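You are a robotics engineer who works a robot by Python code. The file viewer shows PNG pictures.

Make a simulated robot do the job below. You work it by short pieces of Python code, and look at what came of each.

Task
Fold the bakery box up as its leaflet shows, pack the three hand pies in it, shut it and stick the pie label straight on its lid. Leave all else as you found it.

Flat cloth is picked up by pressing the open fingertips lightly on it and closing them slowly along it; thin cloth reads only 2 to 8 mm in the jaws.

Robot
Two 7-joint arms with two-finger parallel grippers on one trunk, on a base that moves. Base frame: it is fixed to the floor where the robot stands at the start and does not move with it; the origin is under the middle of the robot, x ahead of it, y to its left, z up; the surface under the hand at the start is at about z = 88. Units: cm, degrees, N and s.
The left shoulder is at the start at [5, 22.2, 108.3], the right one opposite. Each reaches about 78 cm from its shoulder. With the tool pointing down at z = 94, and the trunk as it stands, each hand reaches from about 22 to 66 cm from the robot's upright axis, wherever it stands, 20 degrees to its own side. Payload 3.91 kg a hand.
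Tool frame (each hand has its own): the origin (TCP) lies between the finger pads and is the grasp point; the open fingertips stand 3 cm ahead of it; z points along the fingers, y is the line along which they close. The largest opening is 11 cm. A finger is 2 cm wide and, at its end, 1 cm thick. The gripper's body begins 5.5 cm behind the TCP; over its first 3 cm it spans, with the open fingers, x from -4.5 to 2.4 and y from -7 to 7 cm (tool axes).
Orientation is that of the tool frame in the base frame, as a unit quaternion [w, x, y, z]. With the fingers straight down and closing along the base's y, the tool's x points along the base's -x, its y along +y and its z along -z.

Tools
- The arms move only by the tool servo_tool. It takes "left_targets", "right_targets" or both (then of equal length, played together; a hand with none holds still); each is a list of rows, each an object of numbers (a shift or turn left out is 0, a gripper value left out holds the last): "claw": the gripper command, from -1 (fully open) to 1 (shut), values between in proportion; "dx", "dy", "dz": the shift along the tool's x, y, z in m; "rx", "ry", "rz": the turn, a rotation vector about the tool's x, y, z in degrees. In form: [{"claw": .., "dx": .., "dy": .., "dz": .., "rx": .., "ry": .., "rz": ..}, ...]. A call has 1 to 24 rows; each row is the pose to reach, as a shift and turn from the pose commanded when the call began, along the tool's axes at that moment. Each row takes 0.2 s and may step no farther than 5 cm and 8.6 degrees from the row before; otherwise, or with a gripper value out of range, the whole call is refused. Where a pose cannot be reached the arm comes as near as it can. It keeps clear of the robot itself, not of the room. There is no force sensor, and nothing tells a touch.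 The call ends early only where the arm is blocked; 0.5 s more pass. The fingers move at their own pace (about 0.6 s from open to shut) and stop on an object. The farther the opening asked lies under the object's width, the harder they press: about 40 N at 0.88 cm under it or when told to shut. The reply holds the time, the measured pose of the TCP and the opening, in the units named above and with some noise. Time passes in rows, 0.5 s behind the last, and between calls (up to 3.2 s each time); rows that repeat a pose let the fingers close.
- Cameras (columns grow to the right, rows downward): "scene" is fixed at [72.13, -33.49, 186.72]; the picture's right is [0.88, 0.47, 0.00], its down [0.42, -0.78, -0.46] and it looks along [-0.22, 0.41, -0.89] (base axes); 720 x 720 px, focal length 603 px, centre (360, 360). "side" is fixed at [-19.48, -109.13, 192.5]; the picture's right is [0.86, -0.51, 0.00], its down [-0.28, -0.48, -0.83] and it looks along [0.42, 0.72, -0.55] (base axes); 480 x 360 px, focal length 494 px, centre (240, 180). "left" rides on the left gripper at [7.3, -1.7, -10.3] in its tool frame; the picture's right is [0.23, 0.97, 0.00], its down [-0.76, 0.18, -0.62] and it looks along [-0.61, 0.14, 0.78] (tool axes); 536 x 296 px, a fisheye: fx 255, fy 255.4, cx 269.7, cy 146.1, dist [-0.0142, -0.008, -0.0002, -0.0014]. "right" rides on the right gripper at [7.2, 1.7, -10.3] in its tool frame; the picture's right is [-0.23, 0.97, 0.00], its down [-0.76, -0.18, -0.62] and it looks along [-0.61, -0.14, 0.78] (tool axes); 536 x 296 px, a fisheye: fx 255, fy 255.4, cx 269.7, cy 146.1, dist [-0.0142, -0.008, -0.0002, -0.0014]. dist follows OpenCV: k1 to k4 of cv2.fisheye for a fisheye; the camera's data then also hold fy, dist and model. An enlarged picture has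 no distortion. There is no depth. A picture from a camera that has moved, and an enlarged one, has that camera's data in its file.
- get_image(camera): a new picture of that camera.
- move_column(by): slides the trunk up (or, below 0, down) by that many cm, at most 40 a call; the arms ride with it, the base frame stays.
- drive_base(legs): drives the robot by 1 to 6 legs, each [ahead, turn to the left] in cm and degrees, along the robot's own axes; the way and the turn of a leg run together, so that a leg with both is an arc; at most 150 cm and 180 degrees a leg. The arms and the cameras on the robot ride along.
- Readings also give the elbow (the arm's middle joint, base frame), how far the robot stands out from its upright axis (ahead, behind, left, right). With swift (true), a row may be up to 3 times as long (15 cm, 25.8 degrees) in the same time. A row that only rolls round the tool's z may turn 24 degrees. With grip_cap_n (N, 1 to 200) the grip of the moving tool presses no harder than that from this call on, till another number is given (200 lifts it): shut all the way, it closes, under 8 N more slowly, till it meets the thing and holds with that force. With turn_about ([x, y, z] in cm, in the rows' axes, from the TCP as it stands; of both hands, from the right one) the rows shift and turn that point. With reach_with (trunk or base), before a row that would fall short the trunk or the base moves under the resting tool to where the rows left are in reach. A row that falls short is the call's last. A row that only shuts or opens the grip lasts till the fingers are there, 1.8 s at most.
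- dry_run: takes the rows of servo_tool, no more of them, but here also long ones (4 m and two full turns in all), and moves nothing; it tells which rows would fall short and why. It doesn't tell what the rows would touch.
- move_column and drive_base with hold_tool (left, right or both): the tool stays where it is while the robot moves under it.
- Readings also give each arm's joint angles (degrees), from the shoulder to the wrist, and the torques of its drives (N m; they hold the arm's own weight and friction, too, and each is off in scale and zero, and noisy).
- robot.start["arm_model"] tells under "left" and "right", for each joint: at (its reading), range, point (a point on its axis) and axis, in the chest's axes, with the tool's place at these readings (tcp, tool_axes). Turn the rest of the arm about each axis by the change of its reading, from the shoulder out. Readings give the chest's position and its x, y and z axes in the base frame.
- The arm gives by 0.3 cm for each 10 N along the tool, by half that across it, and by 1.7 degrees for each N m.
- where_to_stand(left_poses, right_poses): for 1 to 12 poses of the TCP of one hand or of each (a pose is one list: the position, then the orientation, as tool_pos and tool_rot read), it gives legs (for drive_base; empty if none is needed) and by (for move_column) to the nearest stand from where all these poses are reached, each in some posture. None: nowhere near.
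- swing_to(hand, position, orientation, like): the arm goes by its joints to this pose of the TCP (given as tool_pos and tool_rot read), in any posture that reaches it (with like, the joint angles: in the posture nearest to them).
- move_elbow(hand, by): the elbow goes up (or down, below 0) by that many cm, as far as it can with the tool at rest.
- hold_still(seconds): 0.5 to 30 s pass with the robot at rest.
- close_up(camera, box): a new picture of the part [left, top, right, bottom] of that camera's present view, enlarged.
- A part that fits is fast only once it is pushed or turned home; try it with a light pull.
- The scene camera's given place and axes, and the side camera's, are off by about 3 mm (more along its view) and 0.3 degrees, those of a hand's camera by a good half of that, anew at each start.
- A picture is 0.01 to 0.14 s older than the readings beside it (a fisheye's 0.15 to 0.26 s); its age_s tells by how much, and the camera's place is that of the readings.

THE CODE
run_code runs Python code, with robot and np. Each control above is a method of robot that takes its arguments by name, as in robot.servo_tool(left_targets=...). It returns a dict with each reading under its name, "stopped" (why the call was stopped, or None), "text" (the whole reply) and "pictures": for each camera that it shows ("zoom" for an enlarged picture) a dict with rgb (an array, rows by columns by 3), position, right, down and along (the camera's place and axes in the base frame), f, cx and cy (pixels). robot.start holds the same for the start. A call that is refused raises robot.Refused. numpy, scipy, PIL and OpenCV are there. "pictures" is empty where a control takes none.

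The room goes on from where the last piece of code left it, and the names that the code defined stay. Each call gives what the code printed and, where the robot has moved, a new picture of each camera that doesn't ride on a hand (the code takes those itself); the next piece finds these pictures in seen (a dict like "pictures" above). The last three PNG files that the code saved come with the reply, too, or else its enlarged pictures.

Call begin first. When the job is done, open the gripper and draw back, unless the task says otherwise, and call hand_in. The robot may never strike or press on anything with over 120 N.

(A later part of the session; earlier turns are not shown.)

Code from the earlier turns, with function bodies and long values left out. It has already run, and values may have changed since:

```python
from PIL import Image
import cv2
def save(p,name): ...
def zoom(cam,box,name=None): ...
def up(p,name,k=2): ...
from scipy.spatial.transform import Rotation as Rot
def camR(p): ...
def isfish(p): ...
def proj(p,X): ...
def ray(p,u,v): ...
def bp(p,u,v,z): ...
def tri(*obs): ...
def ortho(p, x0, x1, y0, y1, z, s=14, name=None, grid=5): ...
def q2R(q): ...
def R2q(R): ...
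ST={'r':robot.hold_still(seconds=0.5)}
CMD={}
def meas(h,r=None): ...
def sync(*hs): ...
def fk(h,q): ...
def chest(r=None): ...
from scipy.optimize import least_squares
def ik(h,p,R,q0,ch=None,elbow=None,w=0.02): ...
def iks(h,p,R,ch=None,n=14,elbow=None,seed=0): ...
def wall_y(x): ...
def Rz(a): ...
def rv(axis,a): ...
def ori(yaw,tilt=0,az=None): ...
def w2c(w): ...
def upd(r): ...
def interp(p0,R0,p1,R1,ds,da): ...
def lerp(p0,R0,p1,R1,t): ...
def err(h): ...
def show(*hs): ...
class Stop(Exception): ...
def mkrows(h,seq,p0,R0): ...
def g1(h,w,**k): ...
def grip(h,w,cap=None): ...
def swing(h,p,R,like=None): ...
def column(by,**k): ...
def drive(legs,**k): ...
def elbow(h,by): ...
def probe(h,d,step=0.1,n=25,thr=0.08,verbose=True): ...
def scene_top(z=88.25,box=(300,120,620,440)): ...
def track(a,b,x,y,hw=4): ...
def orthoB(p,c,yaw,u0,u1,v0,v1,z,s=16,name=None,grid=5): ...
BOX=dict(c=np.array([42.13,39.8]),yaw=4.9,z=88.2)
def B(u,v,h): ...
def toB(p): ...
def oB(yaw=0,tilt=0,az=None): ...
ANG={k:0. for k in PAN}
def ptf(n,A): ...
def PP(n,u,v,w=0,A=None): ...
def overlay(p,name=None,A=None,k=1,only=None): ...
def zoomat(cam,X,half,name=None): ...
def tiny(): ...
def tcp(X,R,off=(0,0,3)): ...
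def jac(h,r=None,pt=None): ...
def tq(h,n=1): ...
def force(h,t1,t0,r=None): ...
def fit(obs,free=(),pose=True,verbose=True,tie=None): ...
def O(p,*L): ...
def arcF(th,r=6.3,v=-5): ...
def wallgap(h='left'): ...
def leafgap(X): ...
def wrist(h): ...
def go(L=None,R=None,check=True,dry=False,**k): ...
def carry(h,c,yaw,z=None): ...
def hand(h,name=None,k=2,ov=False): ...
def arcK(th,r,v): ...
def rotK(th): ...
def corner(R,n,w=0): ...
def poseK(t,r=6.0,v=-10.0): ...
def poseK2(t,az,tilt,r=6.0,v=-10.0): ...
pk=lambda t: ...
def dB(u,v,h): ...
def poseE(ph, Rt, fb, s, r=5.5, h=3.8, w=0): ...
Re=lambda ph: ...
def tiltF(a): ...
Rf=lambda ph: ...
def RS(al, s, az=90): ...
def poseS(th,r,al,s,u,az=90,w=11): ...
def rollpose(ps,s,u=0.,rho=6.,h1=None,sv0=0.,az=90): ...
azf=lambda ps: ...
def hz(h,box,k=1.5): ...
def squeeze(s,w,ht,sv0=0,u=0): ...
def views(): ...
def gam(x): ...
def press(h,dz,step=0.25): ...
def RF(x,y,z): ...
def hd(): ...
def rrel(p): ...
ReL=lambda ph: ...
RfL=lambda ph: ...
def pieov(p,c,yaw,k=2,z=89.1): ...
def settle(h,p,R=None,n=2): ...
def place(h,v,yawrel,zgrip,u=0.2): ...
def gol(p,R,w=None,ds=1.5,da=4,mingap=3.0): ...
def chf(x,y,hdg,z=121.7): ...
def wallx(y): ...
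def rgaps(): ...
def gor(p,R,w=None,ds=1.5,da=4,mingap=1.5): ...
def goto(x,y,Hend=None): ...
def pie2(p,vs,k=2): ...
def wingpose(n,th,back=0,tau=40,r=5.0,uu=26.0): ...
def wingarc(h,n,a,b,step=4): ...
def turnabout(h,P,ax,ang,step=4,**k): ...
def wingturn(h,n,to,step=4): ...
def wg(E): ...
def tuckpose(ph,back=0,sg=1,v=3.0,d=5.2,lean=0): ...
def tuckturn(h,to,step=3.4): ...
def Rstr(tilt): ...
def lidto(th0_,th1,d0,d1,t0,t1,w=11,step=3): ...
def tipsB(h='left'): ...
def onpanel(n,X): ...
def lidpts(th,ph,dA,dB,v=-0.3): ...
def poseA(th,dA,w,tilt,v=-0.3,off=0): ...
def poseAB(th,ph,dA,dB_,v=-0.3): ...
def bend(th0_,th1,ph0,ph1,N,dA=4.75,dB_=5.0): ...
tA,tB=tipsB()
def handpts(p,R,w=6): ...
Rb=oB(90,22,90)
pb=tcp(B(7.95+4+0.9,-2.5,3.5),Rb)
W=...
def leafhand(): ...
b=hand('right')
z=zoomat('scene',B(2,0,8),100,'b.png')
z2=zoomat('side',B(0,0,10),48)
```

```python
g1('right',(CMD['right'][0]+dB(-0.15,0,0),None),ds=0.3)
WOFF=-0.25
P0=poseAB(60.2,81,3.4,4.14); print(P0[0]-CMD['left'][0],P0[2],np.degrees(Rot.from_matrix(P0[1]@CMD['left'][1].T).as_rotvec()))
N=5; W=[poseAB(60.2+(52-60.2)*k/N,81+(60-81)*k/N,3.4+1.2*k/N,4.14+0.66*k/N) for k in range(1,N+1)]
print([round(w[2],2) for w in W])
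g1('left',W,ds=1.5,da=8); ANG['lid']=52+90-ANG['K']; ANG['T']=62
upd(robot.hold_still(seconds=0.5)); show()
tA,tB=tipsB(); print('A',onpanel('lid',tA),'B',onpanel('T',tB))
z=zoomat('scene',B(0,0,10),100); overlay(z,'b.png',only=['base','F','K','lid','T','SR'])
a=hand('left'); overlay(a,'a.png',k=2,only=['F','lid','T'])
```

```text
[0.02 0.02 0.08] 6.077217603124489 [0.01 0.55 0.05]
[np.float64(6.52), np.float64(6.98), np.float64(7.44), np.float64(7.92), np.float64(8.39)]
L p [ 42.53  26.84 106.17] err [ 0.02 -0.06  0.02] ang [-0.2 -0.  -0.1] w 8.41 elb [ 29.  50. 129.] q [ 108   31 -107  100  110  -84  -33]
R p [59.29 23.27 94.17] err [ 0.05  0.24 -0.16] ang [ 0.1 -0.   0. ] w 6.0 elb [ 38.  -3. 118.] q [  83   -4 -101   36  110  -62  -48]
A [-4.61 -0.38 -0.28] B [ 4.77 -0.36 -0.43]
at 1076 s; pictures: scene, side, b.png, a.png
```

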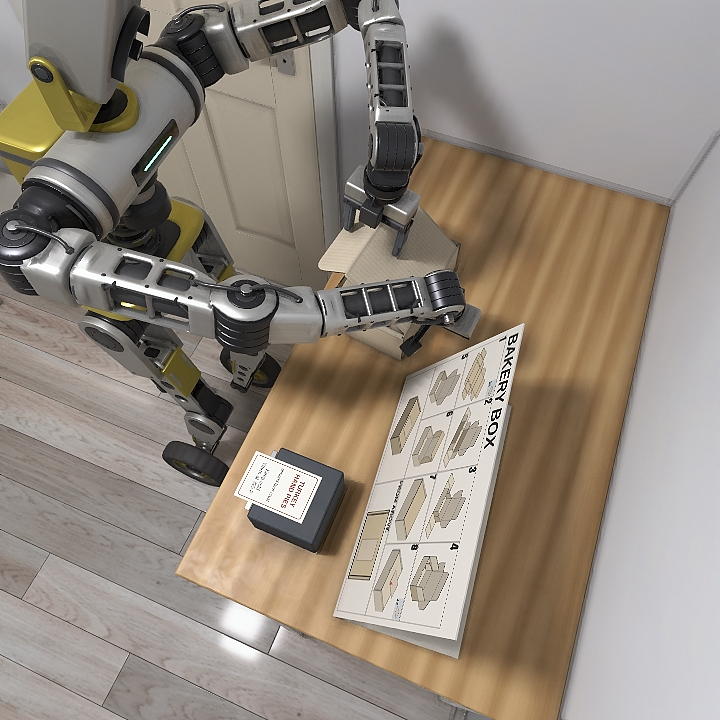

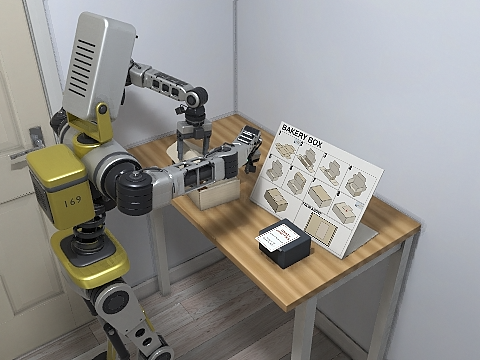

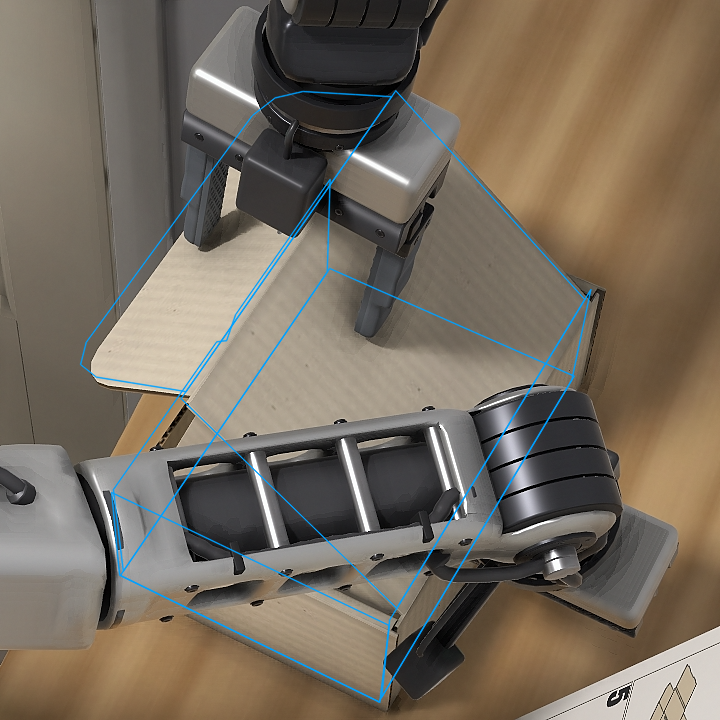

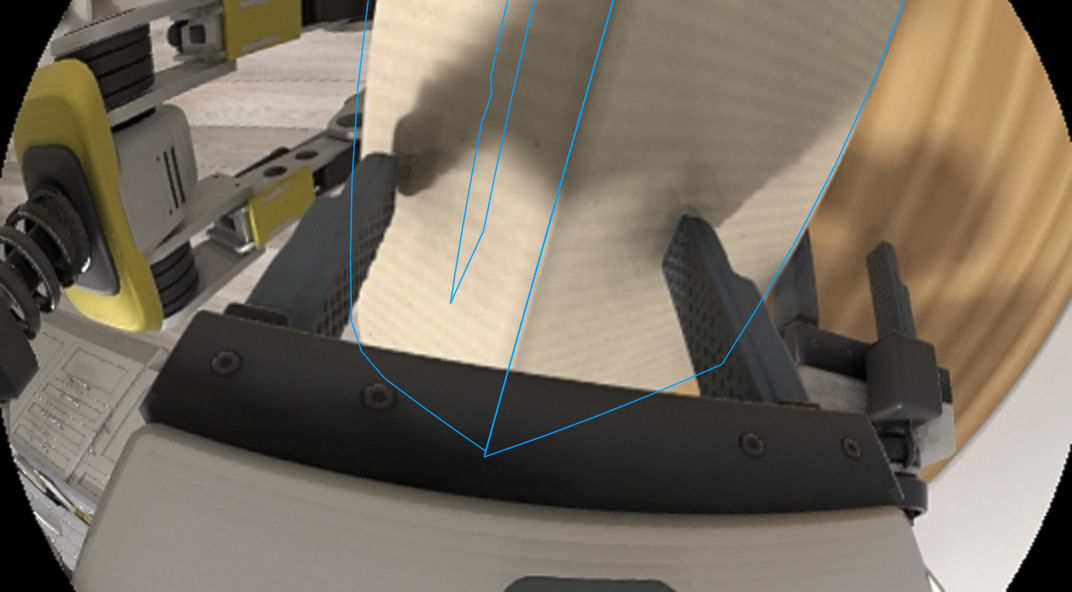

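```python
BOX['c']=BOX['c']+np.array([0.3,-0.05]); WOFF=0.0
bend(52,54,64,102,5,dA=4.5,dB_=4.9); upd(robot.hold_still(seconds=0.5)); show()
tA,tB=tipsB(); print('A',onpanel('lid',tA),'B',onpanel('T',tB), 'tip',toB(PP('T',37.9,0)))
z=zoomat('scene',B(0,0,10),100); overlay(z,'b.png',only=['base','F','K','lid','T','SR'])
a=hand('left'); overlay(a,'a.png',k=2,only=['F','lid','T'])
```

```text
L p [ 42.34  26.73 104.26] err [-0.06 -0.13  0.11] ang [-0.1  0.4 -0.1] w 5.97 elb [ 26.  53. 130.] q [ 111   37 -113  121   82  -69  -13]
R p [59.33 23.22 94.22] err [ 0.09  0.19 -0.11] ang [ 0.1 -0.   0. ] w 5.98 elb [ 38.  -3. 118.] q [  83   -4 -101   36  111  -62  -48]
A [-4.41 -0.44 -0.04] B [ 4.84 -0.43 -0.14] tip [-7.44 -0.    9.9 ]
at 1078 s; pictures: scene, side, b.png, a.png
```

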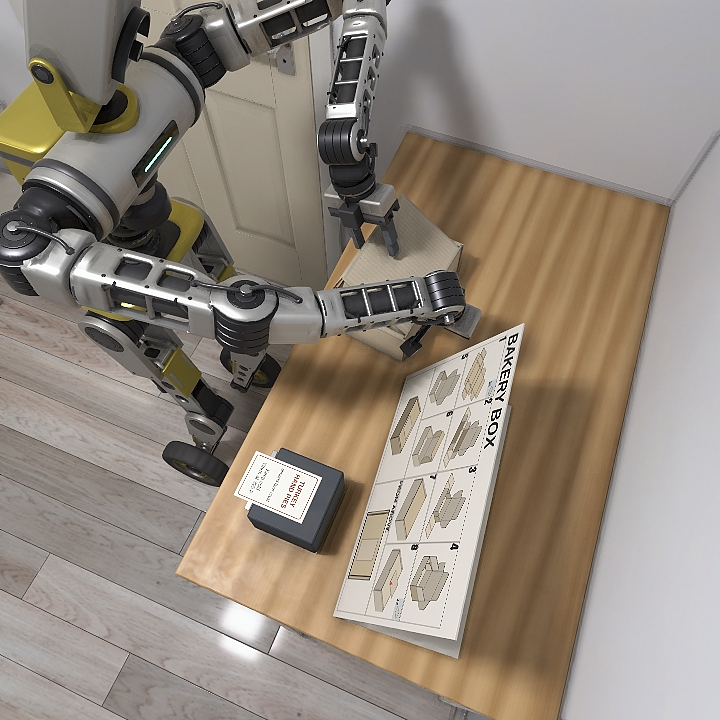

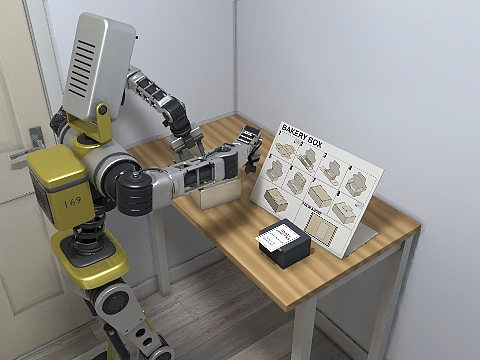

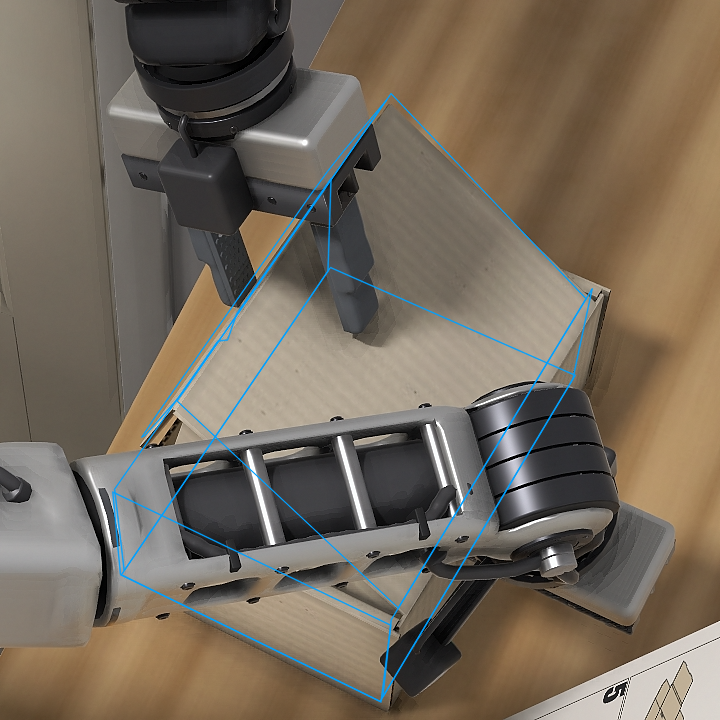

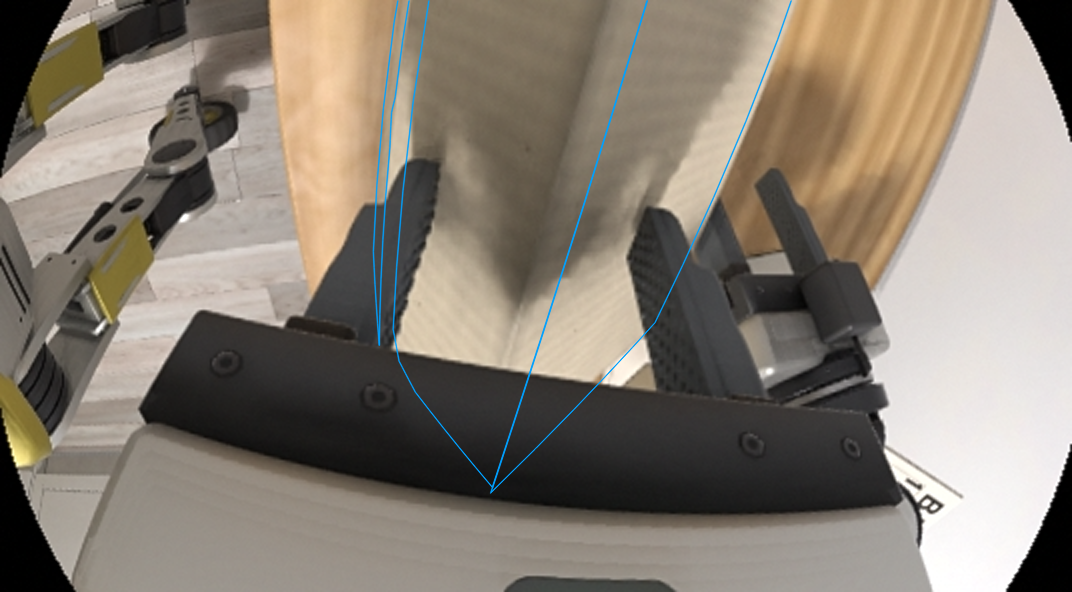

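```python
def fitL(pts,lines,free,pose=True,wl=1.0):
    free=list(free)
    def setx(x):
        i=0
        if pose: BOX['c']=np.array(x[:2]); BOX['yaw']=x[2]; i=3
        for k,n in enumerate(free): ANG[n]=x[i+k]
    x0=([*BOX['c'],BOX['yaw']] if pose else [])+[ANG[n] for n in free]
    def f(x):
        setx(x); r=[proj(p,PP(n,u,v))-np.array([a_,b_]) for p,n,u,v,a_,b_ in pts]
        for p,n,u,w,px,py in lines:
            L=proj(p,np.array([PP(n,u,v,w) for v in np.linspace(-11,9,41)])); d=L-[px,py]; i=int(np.clip(np.argmin((d**2).sum(1)),0,39)); t=L[i+1]-L[i]; t/=np.linalg.norm(t)
            r.append([wl*(t[0]*d[i,1]-t[1]*d[i,0])])
        return np.concatenate(r)
    s=least_squares(f,x0); setx(s.x); print('c',BOX['c'].round(2),'yaw',round(BOX['yaw'],1),{n:round(float(ANG[n]),1) for n in free},s.fun.round(0))
fitL(O(z,('lid',30.5,10.65,396,112),('lid',30.5,-10.65,172,412),('SL',7.75,19.65,609,291),('SR',7.75,-19.65,395,631),('base',7.7,-11.7,388,708),('lid',15.6,10.65,592,301)),
     [(a,'lid',30.5,0,600/2,10/2),(a,'lid',30.5,0,512/2,350/2),(a,'T',37.9,0,398/2,5/2),(a,'T',37.9,0,388/2,170/2)],['K','lid','T'],wl=3)
tA,tB=tipsB(); print('A',onpanel('lid',tA),'B',onpanel('T',tB), 'tip',toB(PP('T',37.9,0)),'theta',ANG['lid']+ANG['K']-90)
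overlay(z,'b.png',only=['base','F','K','lid','T','SR']); overlay(a,'a.png',k=2,only=['F','lid','T'])
b=hand('right'); overlay(b,'c.png',k=2,only=['K','lid','SR'])
```

```text
c [47.44 27.03] yaw -1.2 {'K': 90.3, 'lid': 59.2, 'T': 92.8} [-11.  -3.   1.   2.  -3.  -2.   5.  -1.   0.  -2.   4.   2.   5.  -5.   7.  -8.]
A [-3.99 -0.42 -0.77] B [ 3.67 -0.42 -0.17] tip [-8.62 -0.    8.91] theta 59.49636297750206
at 1078 s; pictures: b.png, a.png, c.png
```

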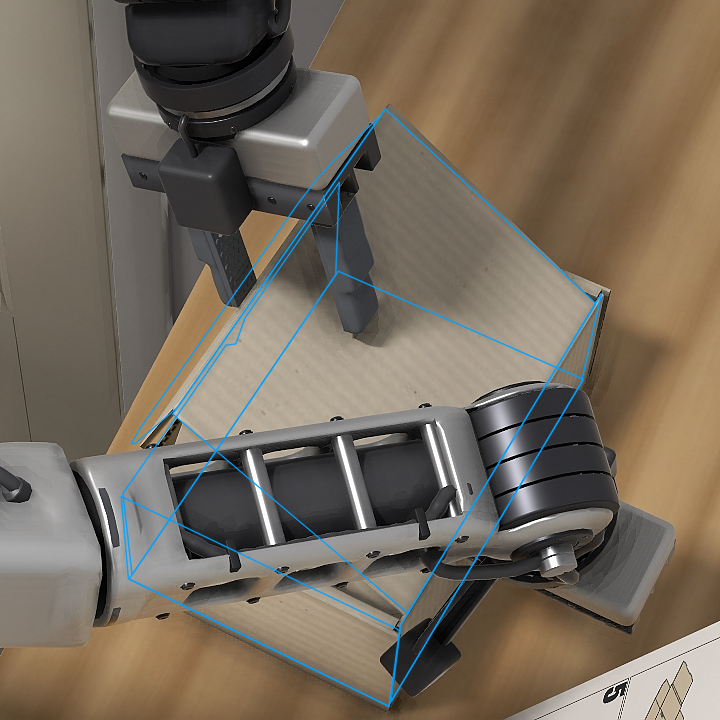

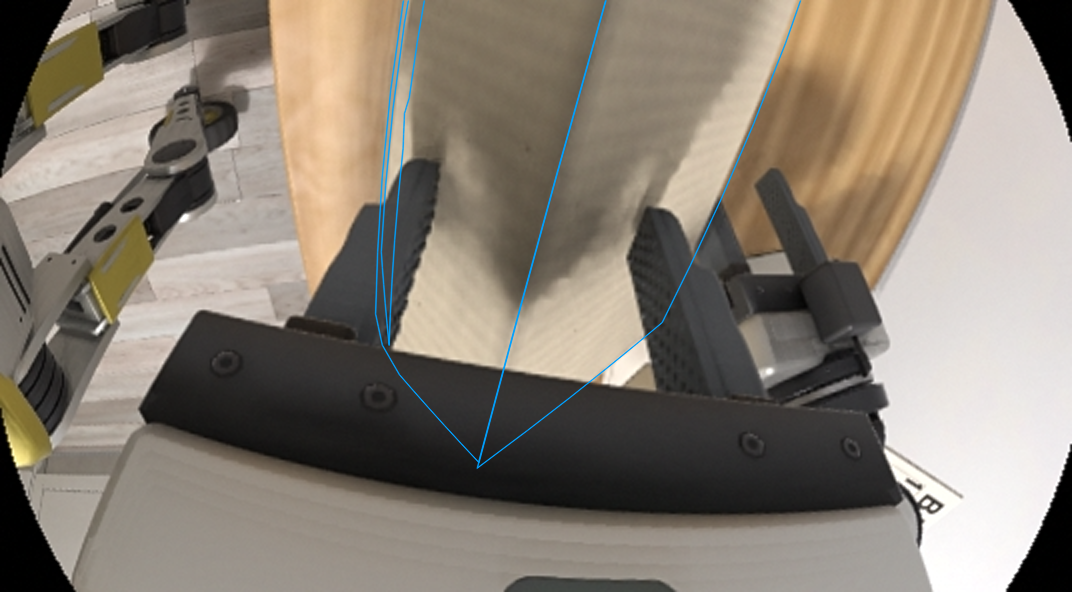

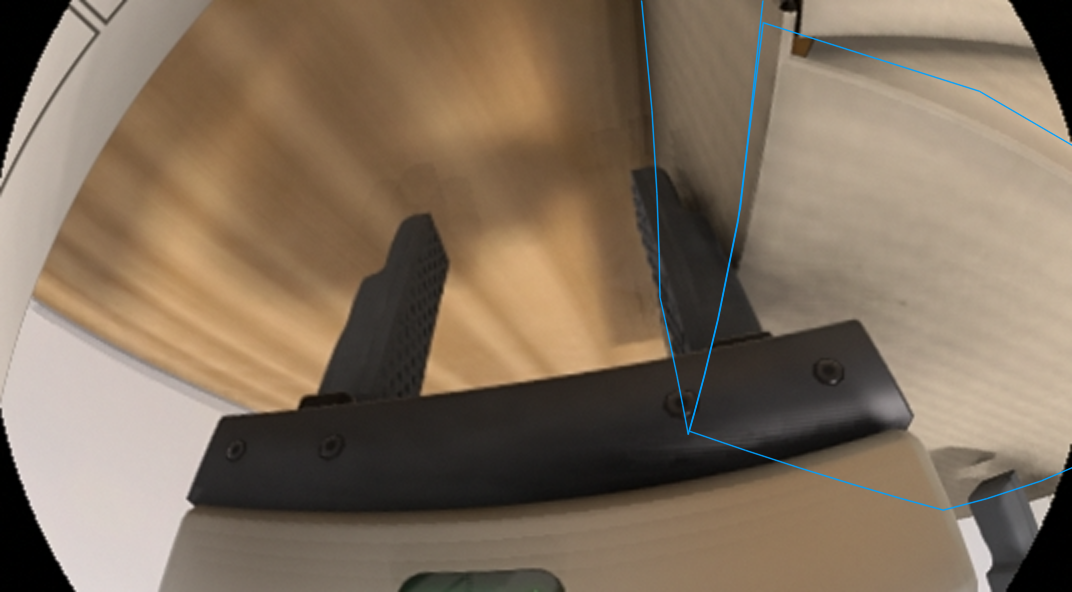

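```python
BOX['c']=np.array([47.15,27.03]); ANG['K']=90.3
fitL([], [(a,'lid',30.5,-0.1,600/2,10/2),(a,'lid',30.5,-0.1,512/2,350/2),(a,'T',37.9,-0.15,398/2,5/2),(a,'T',37.9,-0.15,388/2,170/2)],['lid','T'],pose=False)
tA,tB=tipsB(); print('A',onpanel('lid',tA),'B',onpanel('T',tB), 'tip',toB(PP('T',37.9,0)),'theta',ANG['lid']+ANG['K']-90)
from scipy.optimize import brentq
WOFF=0.05; W0=5.97
def poseW(th,ph,dB_):
    dA=brentq(lambda d:poseAB(th,ph,d,dB_)[2]-W0,2.5,8); P=poseAB(th,ph,dA,dB_); return (P[0],P[1]),dA
for th,ph in [(58,107),(64,107),(70,106)]:
    P,dA=poseW(th,ph,3.9); print(th,ph,round(dA,2),toB(P[0]).round(2),round(np.degrees(np.arcsin(P[1][:,2]@dB(1,0,0))),1),[toB(x).round(2) for x in lidpts(th,ph,dA,3.9)])
print(toB(tA),toB(tB),toB(CMD['left'][0]),np.degrees(np.arcsin(CMD['left'][1][:,2]@dB(1,0,0))))
```

```text
c [47.15 27.03] yaw -1.2 {'lid': 58.4, 'T': 96.3} [ 1. -2.  2. -3.]
A [-4.24 -0.41 -0.78] B [ 3.73 -0.41 -0.1 ] tip [-8.2  -0.    8.93] theta 58.71379437999454
58 107 5.9 [-3.28 -0.3  15.31] 5.9 [array([ 0.  , -0.3 , 12.63]), array([-5.94, -0.3 , 12.02]), array([-6.89, -0.3 ,  8.65])]
64 107 5.9 [-3.99 -0.3  14.12] 11.9 [array([-0.45, -0.3 , 11.8 ]), array([-6.29, -0.3 , 10.57]), array([-6.89, -0.3 ,  7.12])]
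70 106 5.82 [-4.66 -0.3  12.88] 18.1 [array([-0.89, -0.3 , 10.96]), array([-6.56, -0.3 ,  9.1 ]), array([-6.86, -0.3 ,  5.61])]
[-1.05 -0.41 14.1 ] [-6.74 -0.41 12.3 ] [-4.75 -0.28 15.95] 18.008049837934767
at 1078 s; pictures: none, as the robot has not moved
```

```python
P,dA=poseW(57,107,3.9); g1('left',P,ds=0.5,da=3); ANG['lid']=57+90-ANG['K']; ANG['T']=107
upd(robot.hold_still(seconds=0.5)); show()
tA,tB=tipsB(); print('A',onpanel('lid',tA),'B',onpanel('T',tB), 'tip',toB(PP('T',37.9,0)))
z=zoomat('scene',B(0,0,10),100); overlay(z,'b.png',only=['base','F','K','lid','T','SR'])
a=hand('left','c.png'); overlay(a,'a.png',k=2,only=['F','lid','T'])
```

```text
L p [ 43.97  26.68 103.8 ] err [-0.03 -0.12  0.11] ang [-0.1 -0.6 -0.2] w 5.71 elb [ 28.  51. 129.] q [ 110   33 -111  107   98  -73  -26]
R p [59.23 23.18 94.32] err [-0.01  0.15 -0.01] ang [ 0.1 -0.2 -0.2] w 5.96 elb [ 38.  -3. 117.] q [  83   -4 -101   36  111  -63  -48]
A [-5.73 -0.43  0.01] B [ 3.78 -0.42  0.16] tip [-6.88  0.    8.9 ]
at 1080 s; pictures: scene, side, b.png, c.png, a.png
```

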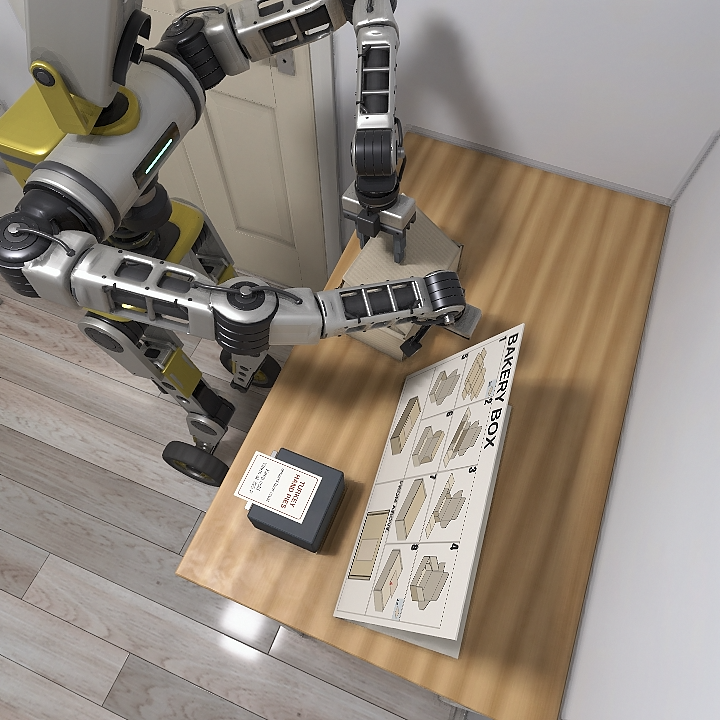

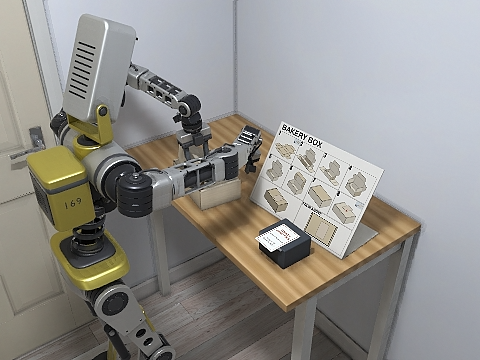

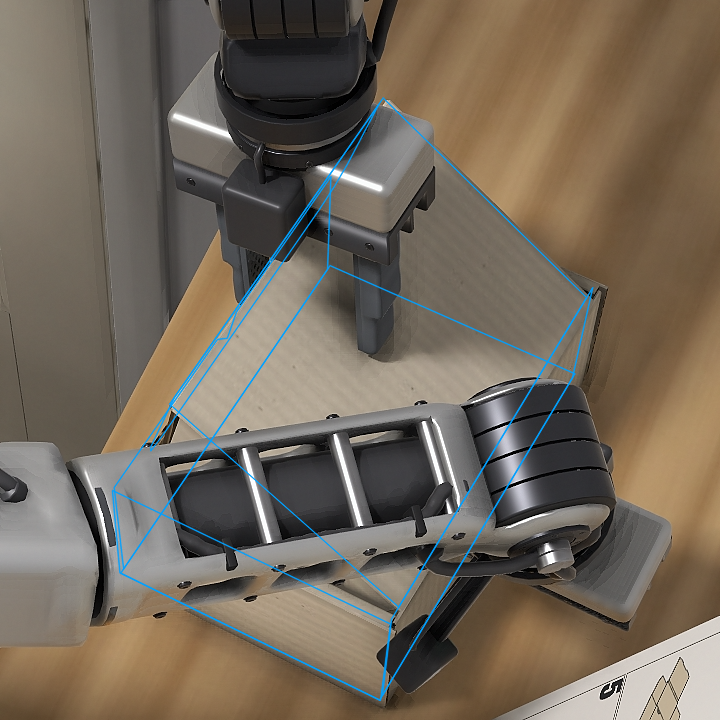

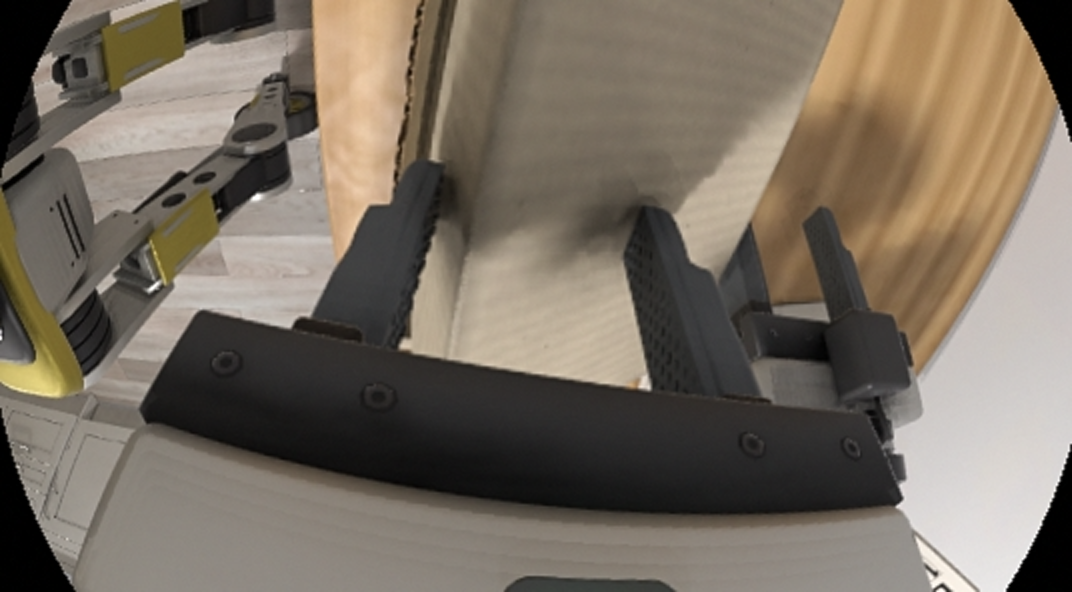

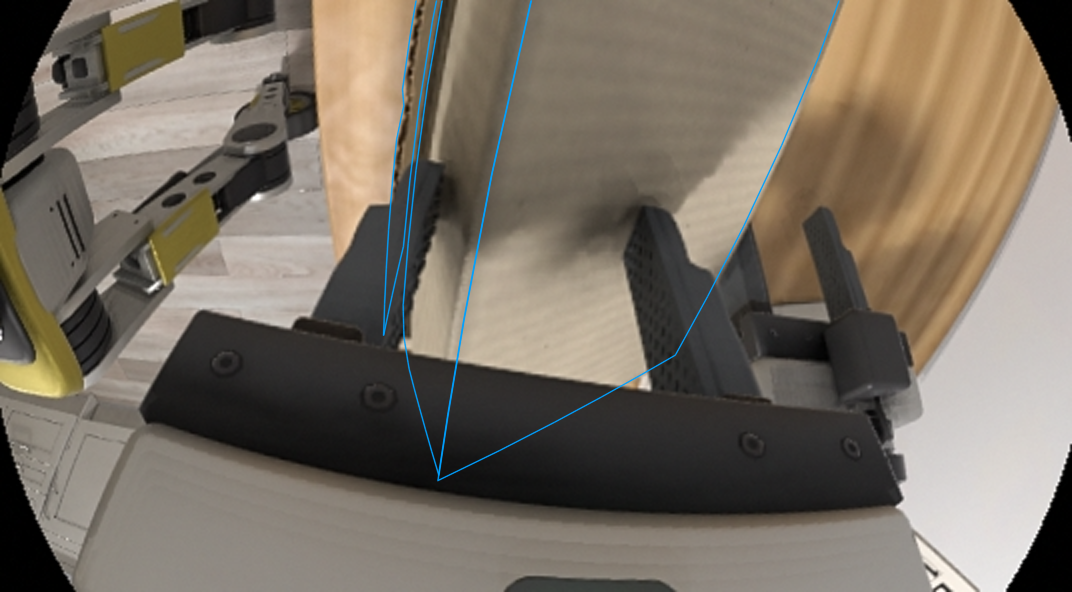

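```python
W=[poseW(th,ph,3.9)[0] for th,ph in [(60,106),(63,105.5),(66,105),(69,104)]]
g1('left',W,ds=1.0,da=5); ANG['lid']=69+90-ANG['K']; ANG['T']=104
a0=hand('left','c.png')
dA=poseW(69,104,3.9)[1]; tl=np.degrees(np.arcsin(CMD['left'][1][:,2]@dB(1,0,0))); print(dA,tl)
g1('left',[poseA(69+k*0.6,dA,W0+k*0.6,tl-k*3.2) for k in range(1,6)],ds=1.5,da=6)
lidto(72,78,dA,dA,tl-16,-3,w=W0+3,step=2); ANG['T']=95
upd(robot.hold_still(seconds=0.5)); show()
z=zoomat('scene',B(0,0,10),100); overlay(z,'b.png',only=['base','F','K','lid','SR'])
a=hand('left','a.png')
```

```text
5.65968518061814 17.569257341378087
L p [ 41.51  26.75 101.31] err [ 0.08 -0.1   0.11] ang [-0.2 -0.2 -0.1] w 8.94 elb [ 29.  51. 128.] q [ 106   32 -112  106  102  -74  -28]
R p [59.17 23.24 94.11] err [-0.07  0.21 -0.22] ang [ 0.1 -0.2 -0.2] w 6.0 elb [ 38.  -3. 118.] q [  83   -4 -101   36  110  -62  -48]
at 1084 s; pictures: scene, side, c.png, b.png, a.png
```

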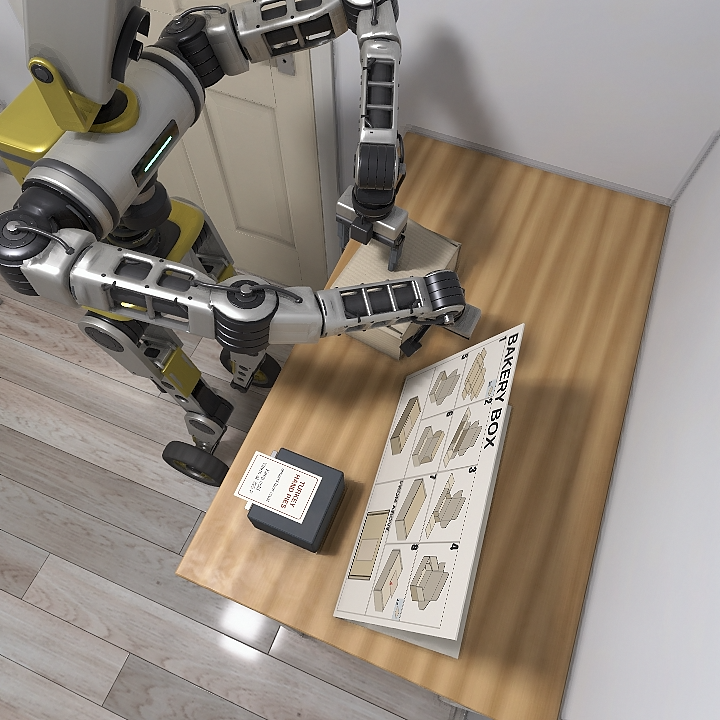

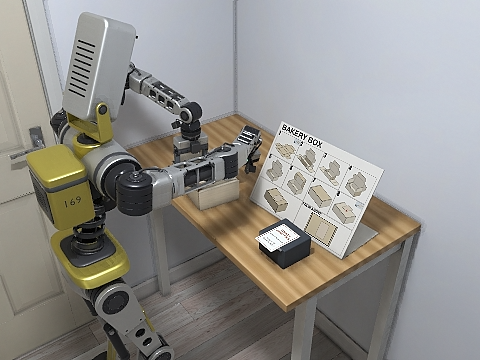

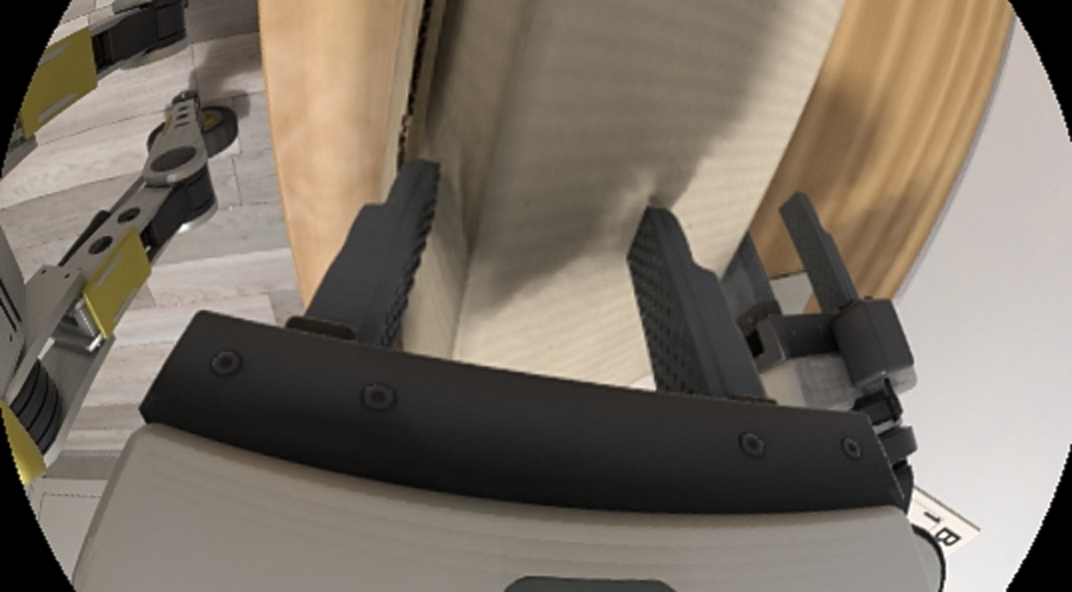

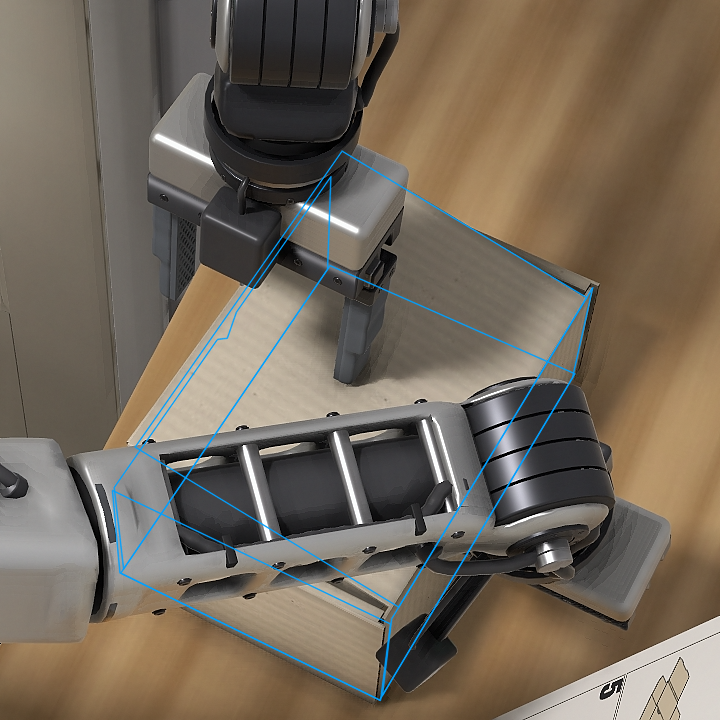

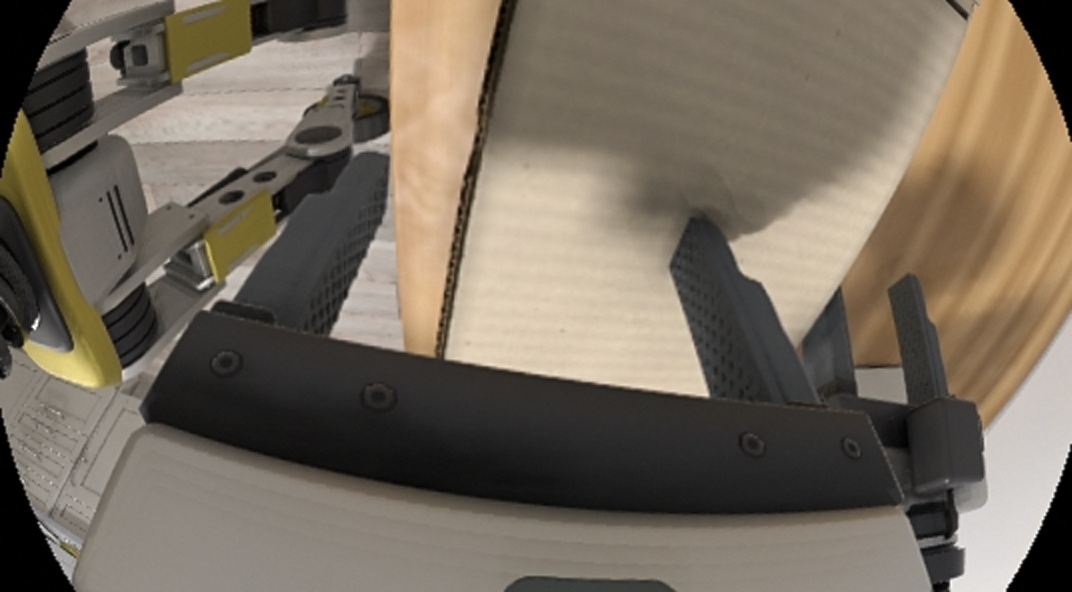

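```python
WOFF=-0.1
for t0,t1 in [(78,82),(82,86),(86,89)]:
    lidto(t0,t1,dA,dA,-3,-3,w=W0+3,step=2); print(t1,err('left')[0].round(2),toB(tipsB()[0]).round(2))
    if np.linalg.norm(err('left')[0])>0.6: break
g1('right',[(CMD['right'][0]+dB(0.7,0,0),None),(pb+[0,0,9],Rb),(B(10.5,-14,16.5),Rb,4),(B(2,-21,17),oB(80,20,85)),(RF(38,-28,108),oB(30,5))],ds=2); show()
ANG['T']=88
z=zoomat('scene',B(0,0,7),85,'b.png')
z2=zoomat('side',B(0,0,7),42); Image.fromarray(cv2.resize(np.asarray(z2['rgb']).astype(np.uint8),None,fx=2,fy=2,interpolation=cv2.INTER_CUBIC)).save('c.png')
a=hand('left','a.png')
```

```text
82 [ 0.2  -0.03  0.05] [-1.27 -0.35  9.36]
86 [ 0.11 -0.05 -0.  ] [-1.45 -0.35  8.66]
89 [ 0.1  -0.18  0.02] [-1.48 -0.47  8.21]
L p [41.38 26.75 99.55] err [ 0.14 -0.11 -0.04] ang [-0.2 -0.1 -0.1] w 8.94 elb [ 29.  50. 128.] q [ 105   32 -114  106  101  -72  -27]
R p [ 42.77 -12.56 107.94] err [-0.3   0.03 -0.06] ang [ 0.4 -0.2  0.2] w 4.02 elb [ 23. -36. 127.] q [ 122   69 -115  121  100  -84   26]
at 1093 s; pictures: scene, side, b.png, c.png, a.png
```

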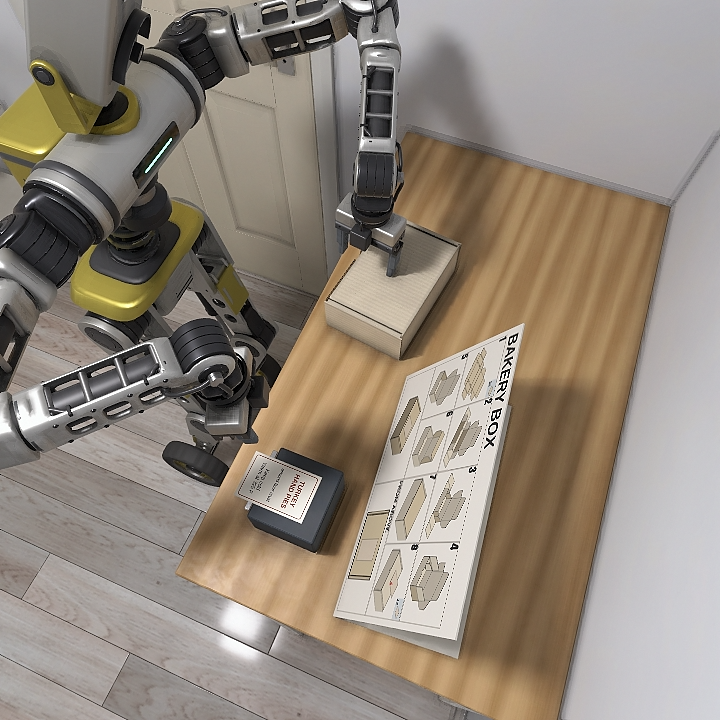

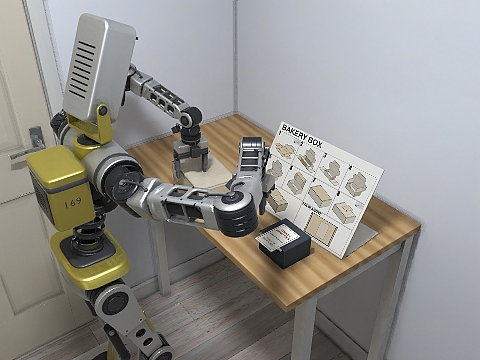

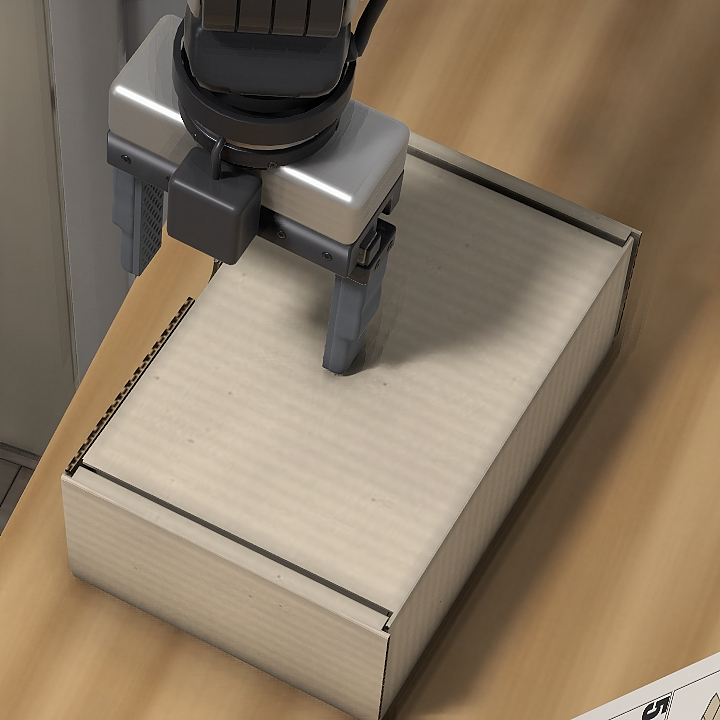

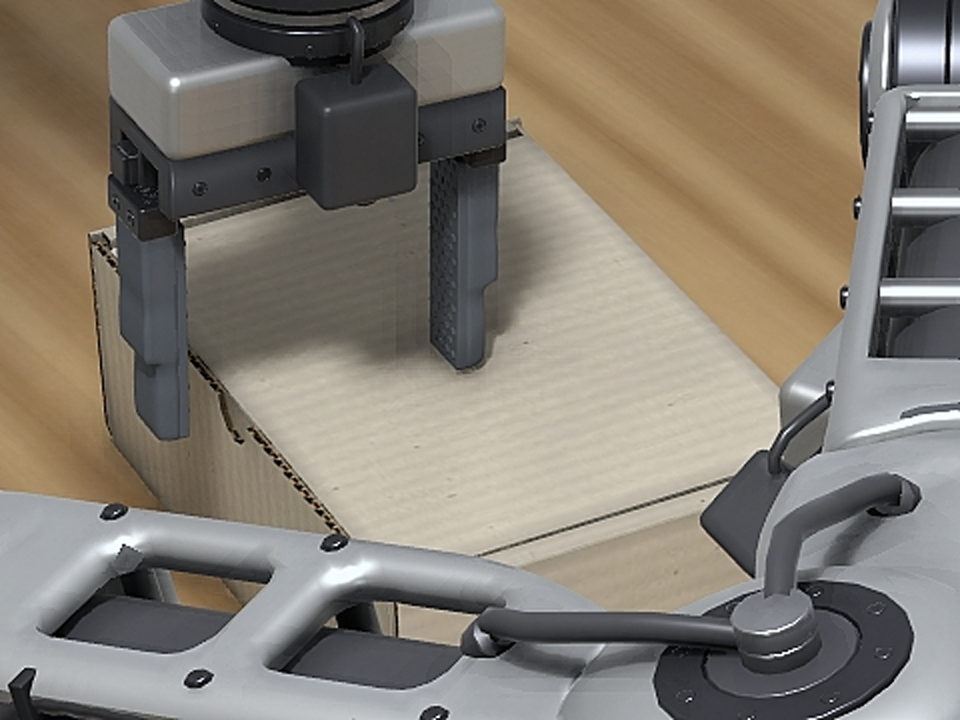

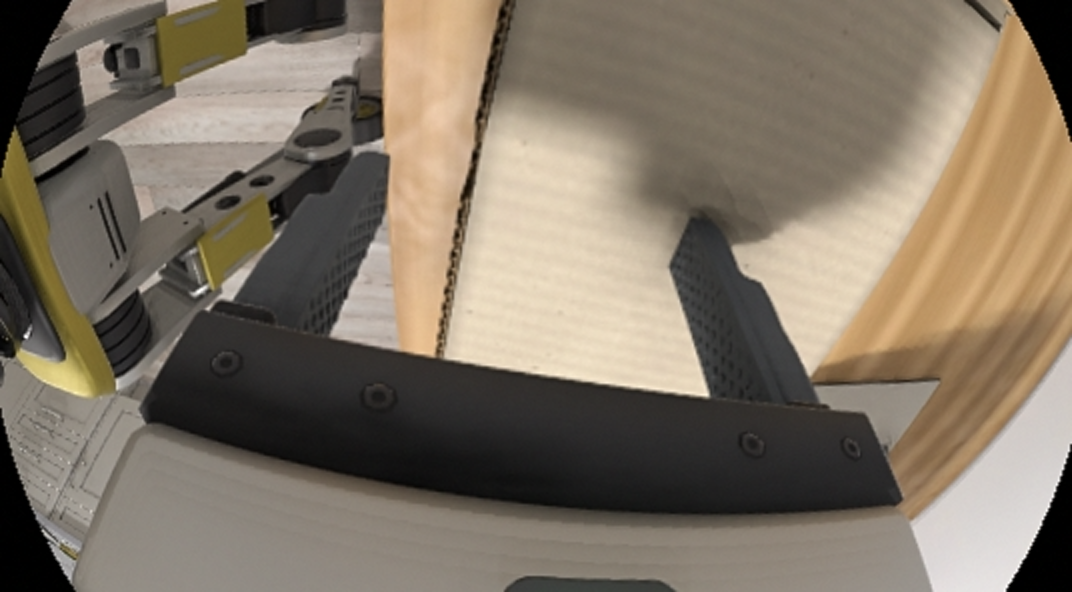

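```python
for i in range(5):
    press('left',0.12); e=err('left')[0]; print(i,e.round(2),toB(tipsB()[0]).round(2),ST['r']['left_joint torques'][:4])
    if e[2]>0.24: break
upd(robot.hold_still(seconds=25)); show('left')
z=zoomat('scene',B(0,0,6),85,'b.png')
```

```text
0 [ 0.09 -0.34 -0.04] [-1.5  -0.64  8.01] [11.92, -1.21, 5.44, -0.47]
1 [ 0.09 -0.34  0.07] [-1.5  -0.64  8.  ] [10.8, -1.25, 4.94, -0.93]
2 [-0.   -0.15  0.04] [-1.59 -0.46  7.85] [10.75, -1.27, 4.8, -0.82]
3 [ 0.07 -0.24  0.09] [-1.51 -0.55  7.8 ] [10.62, -1.47, 4.71, -0.63]
4 [ 0.09 -0.24  0.19] [-1.51 -0.55  7.77] [10.05, -1.19, 4.31, -1.34]
L p [41.35 26.62 99.17] err [ 0.11 -0.24  0.18] ang [-0.1 -0.3 -0.1] w 8.91 elb [ 29.  51. 128.] q [ 105   32 -114  107  100  -72  -27]
at 1120 s; pictures: scene, side, b.png
```

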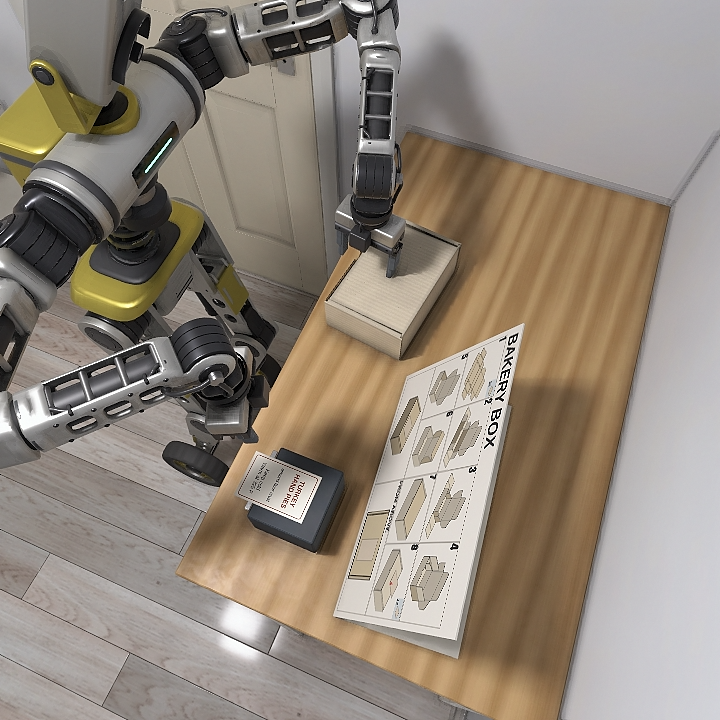

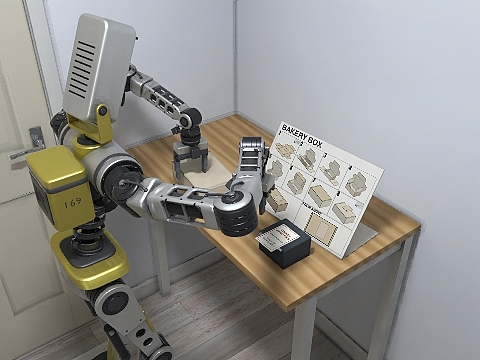

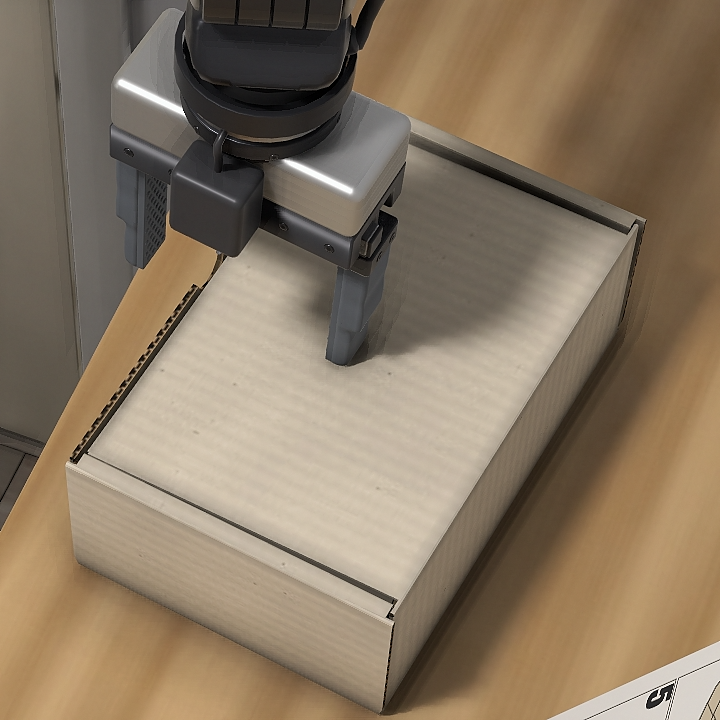

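```python
g1('left',(CMD['left'][0]+[0,0,2],None),ds=0.5)
gol(B(-6,6,17),oB(-45,0),w=4); show('left'); print(wallgap())
upd(robot.hold_still(seconds=1))
z=zoomat('scene',B(0,0,6),85,'a.png')
upd(robot.hold_still(seconds=15))
z1=zoomat('scene',B(0,0,6),85,'b.png')
a=hand('left','c.png')
```

```text
L p [ 41.42  33.05 105.2 ] err [ 0.14 -0.11  0.  ] ang [-0.   0.  -0.1] w 4.03 elb [ 24.  55. 130.] q [ 115   43 -116  111  105  -76    9]
8.429999999999993
at 1142 s; pictures: scene, side, a.png, b.png, c.png
```

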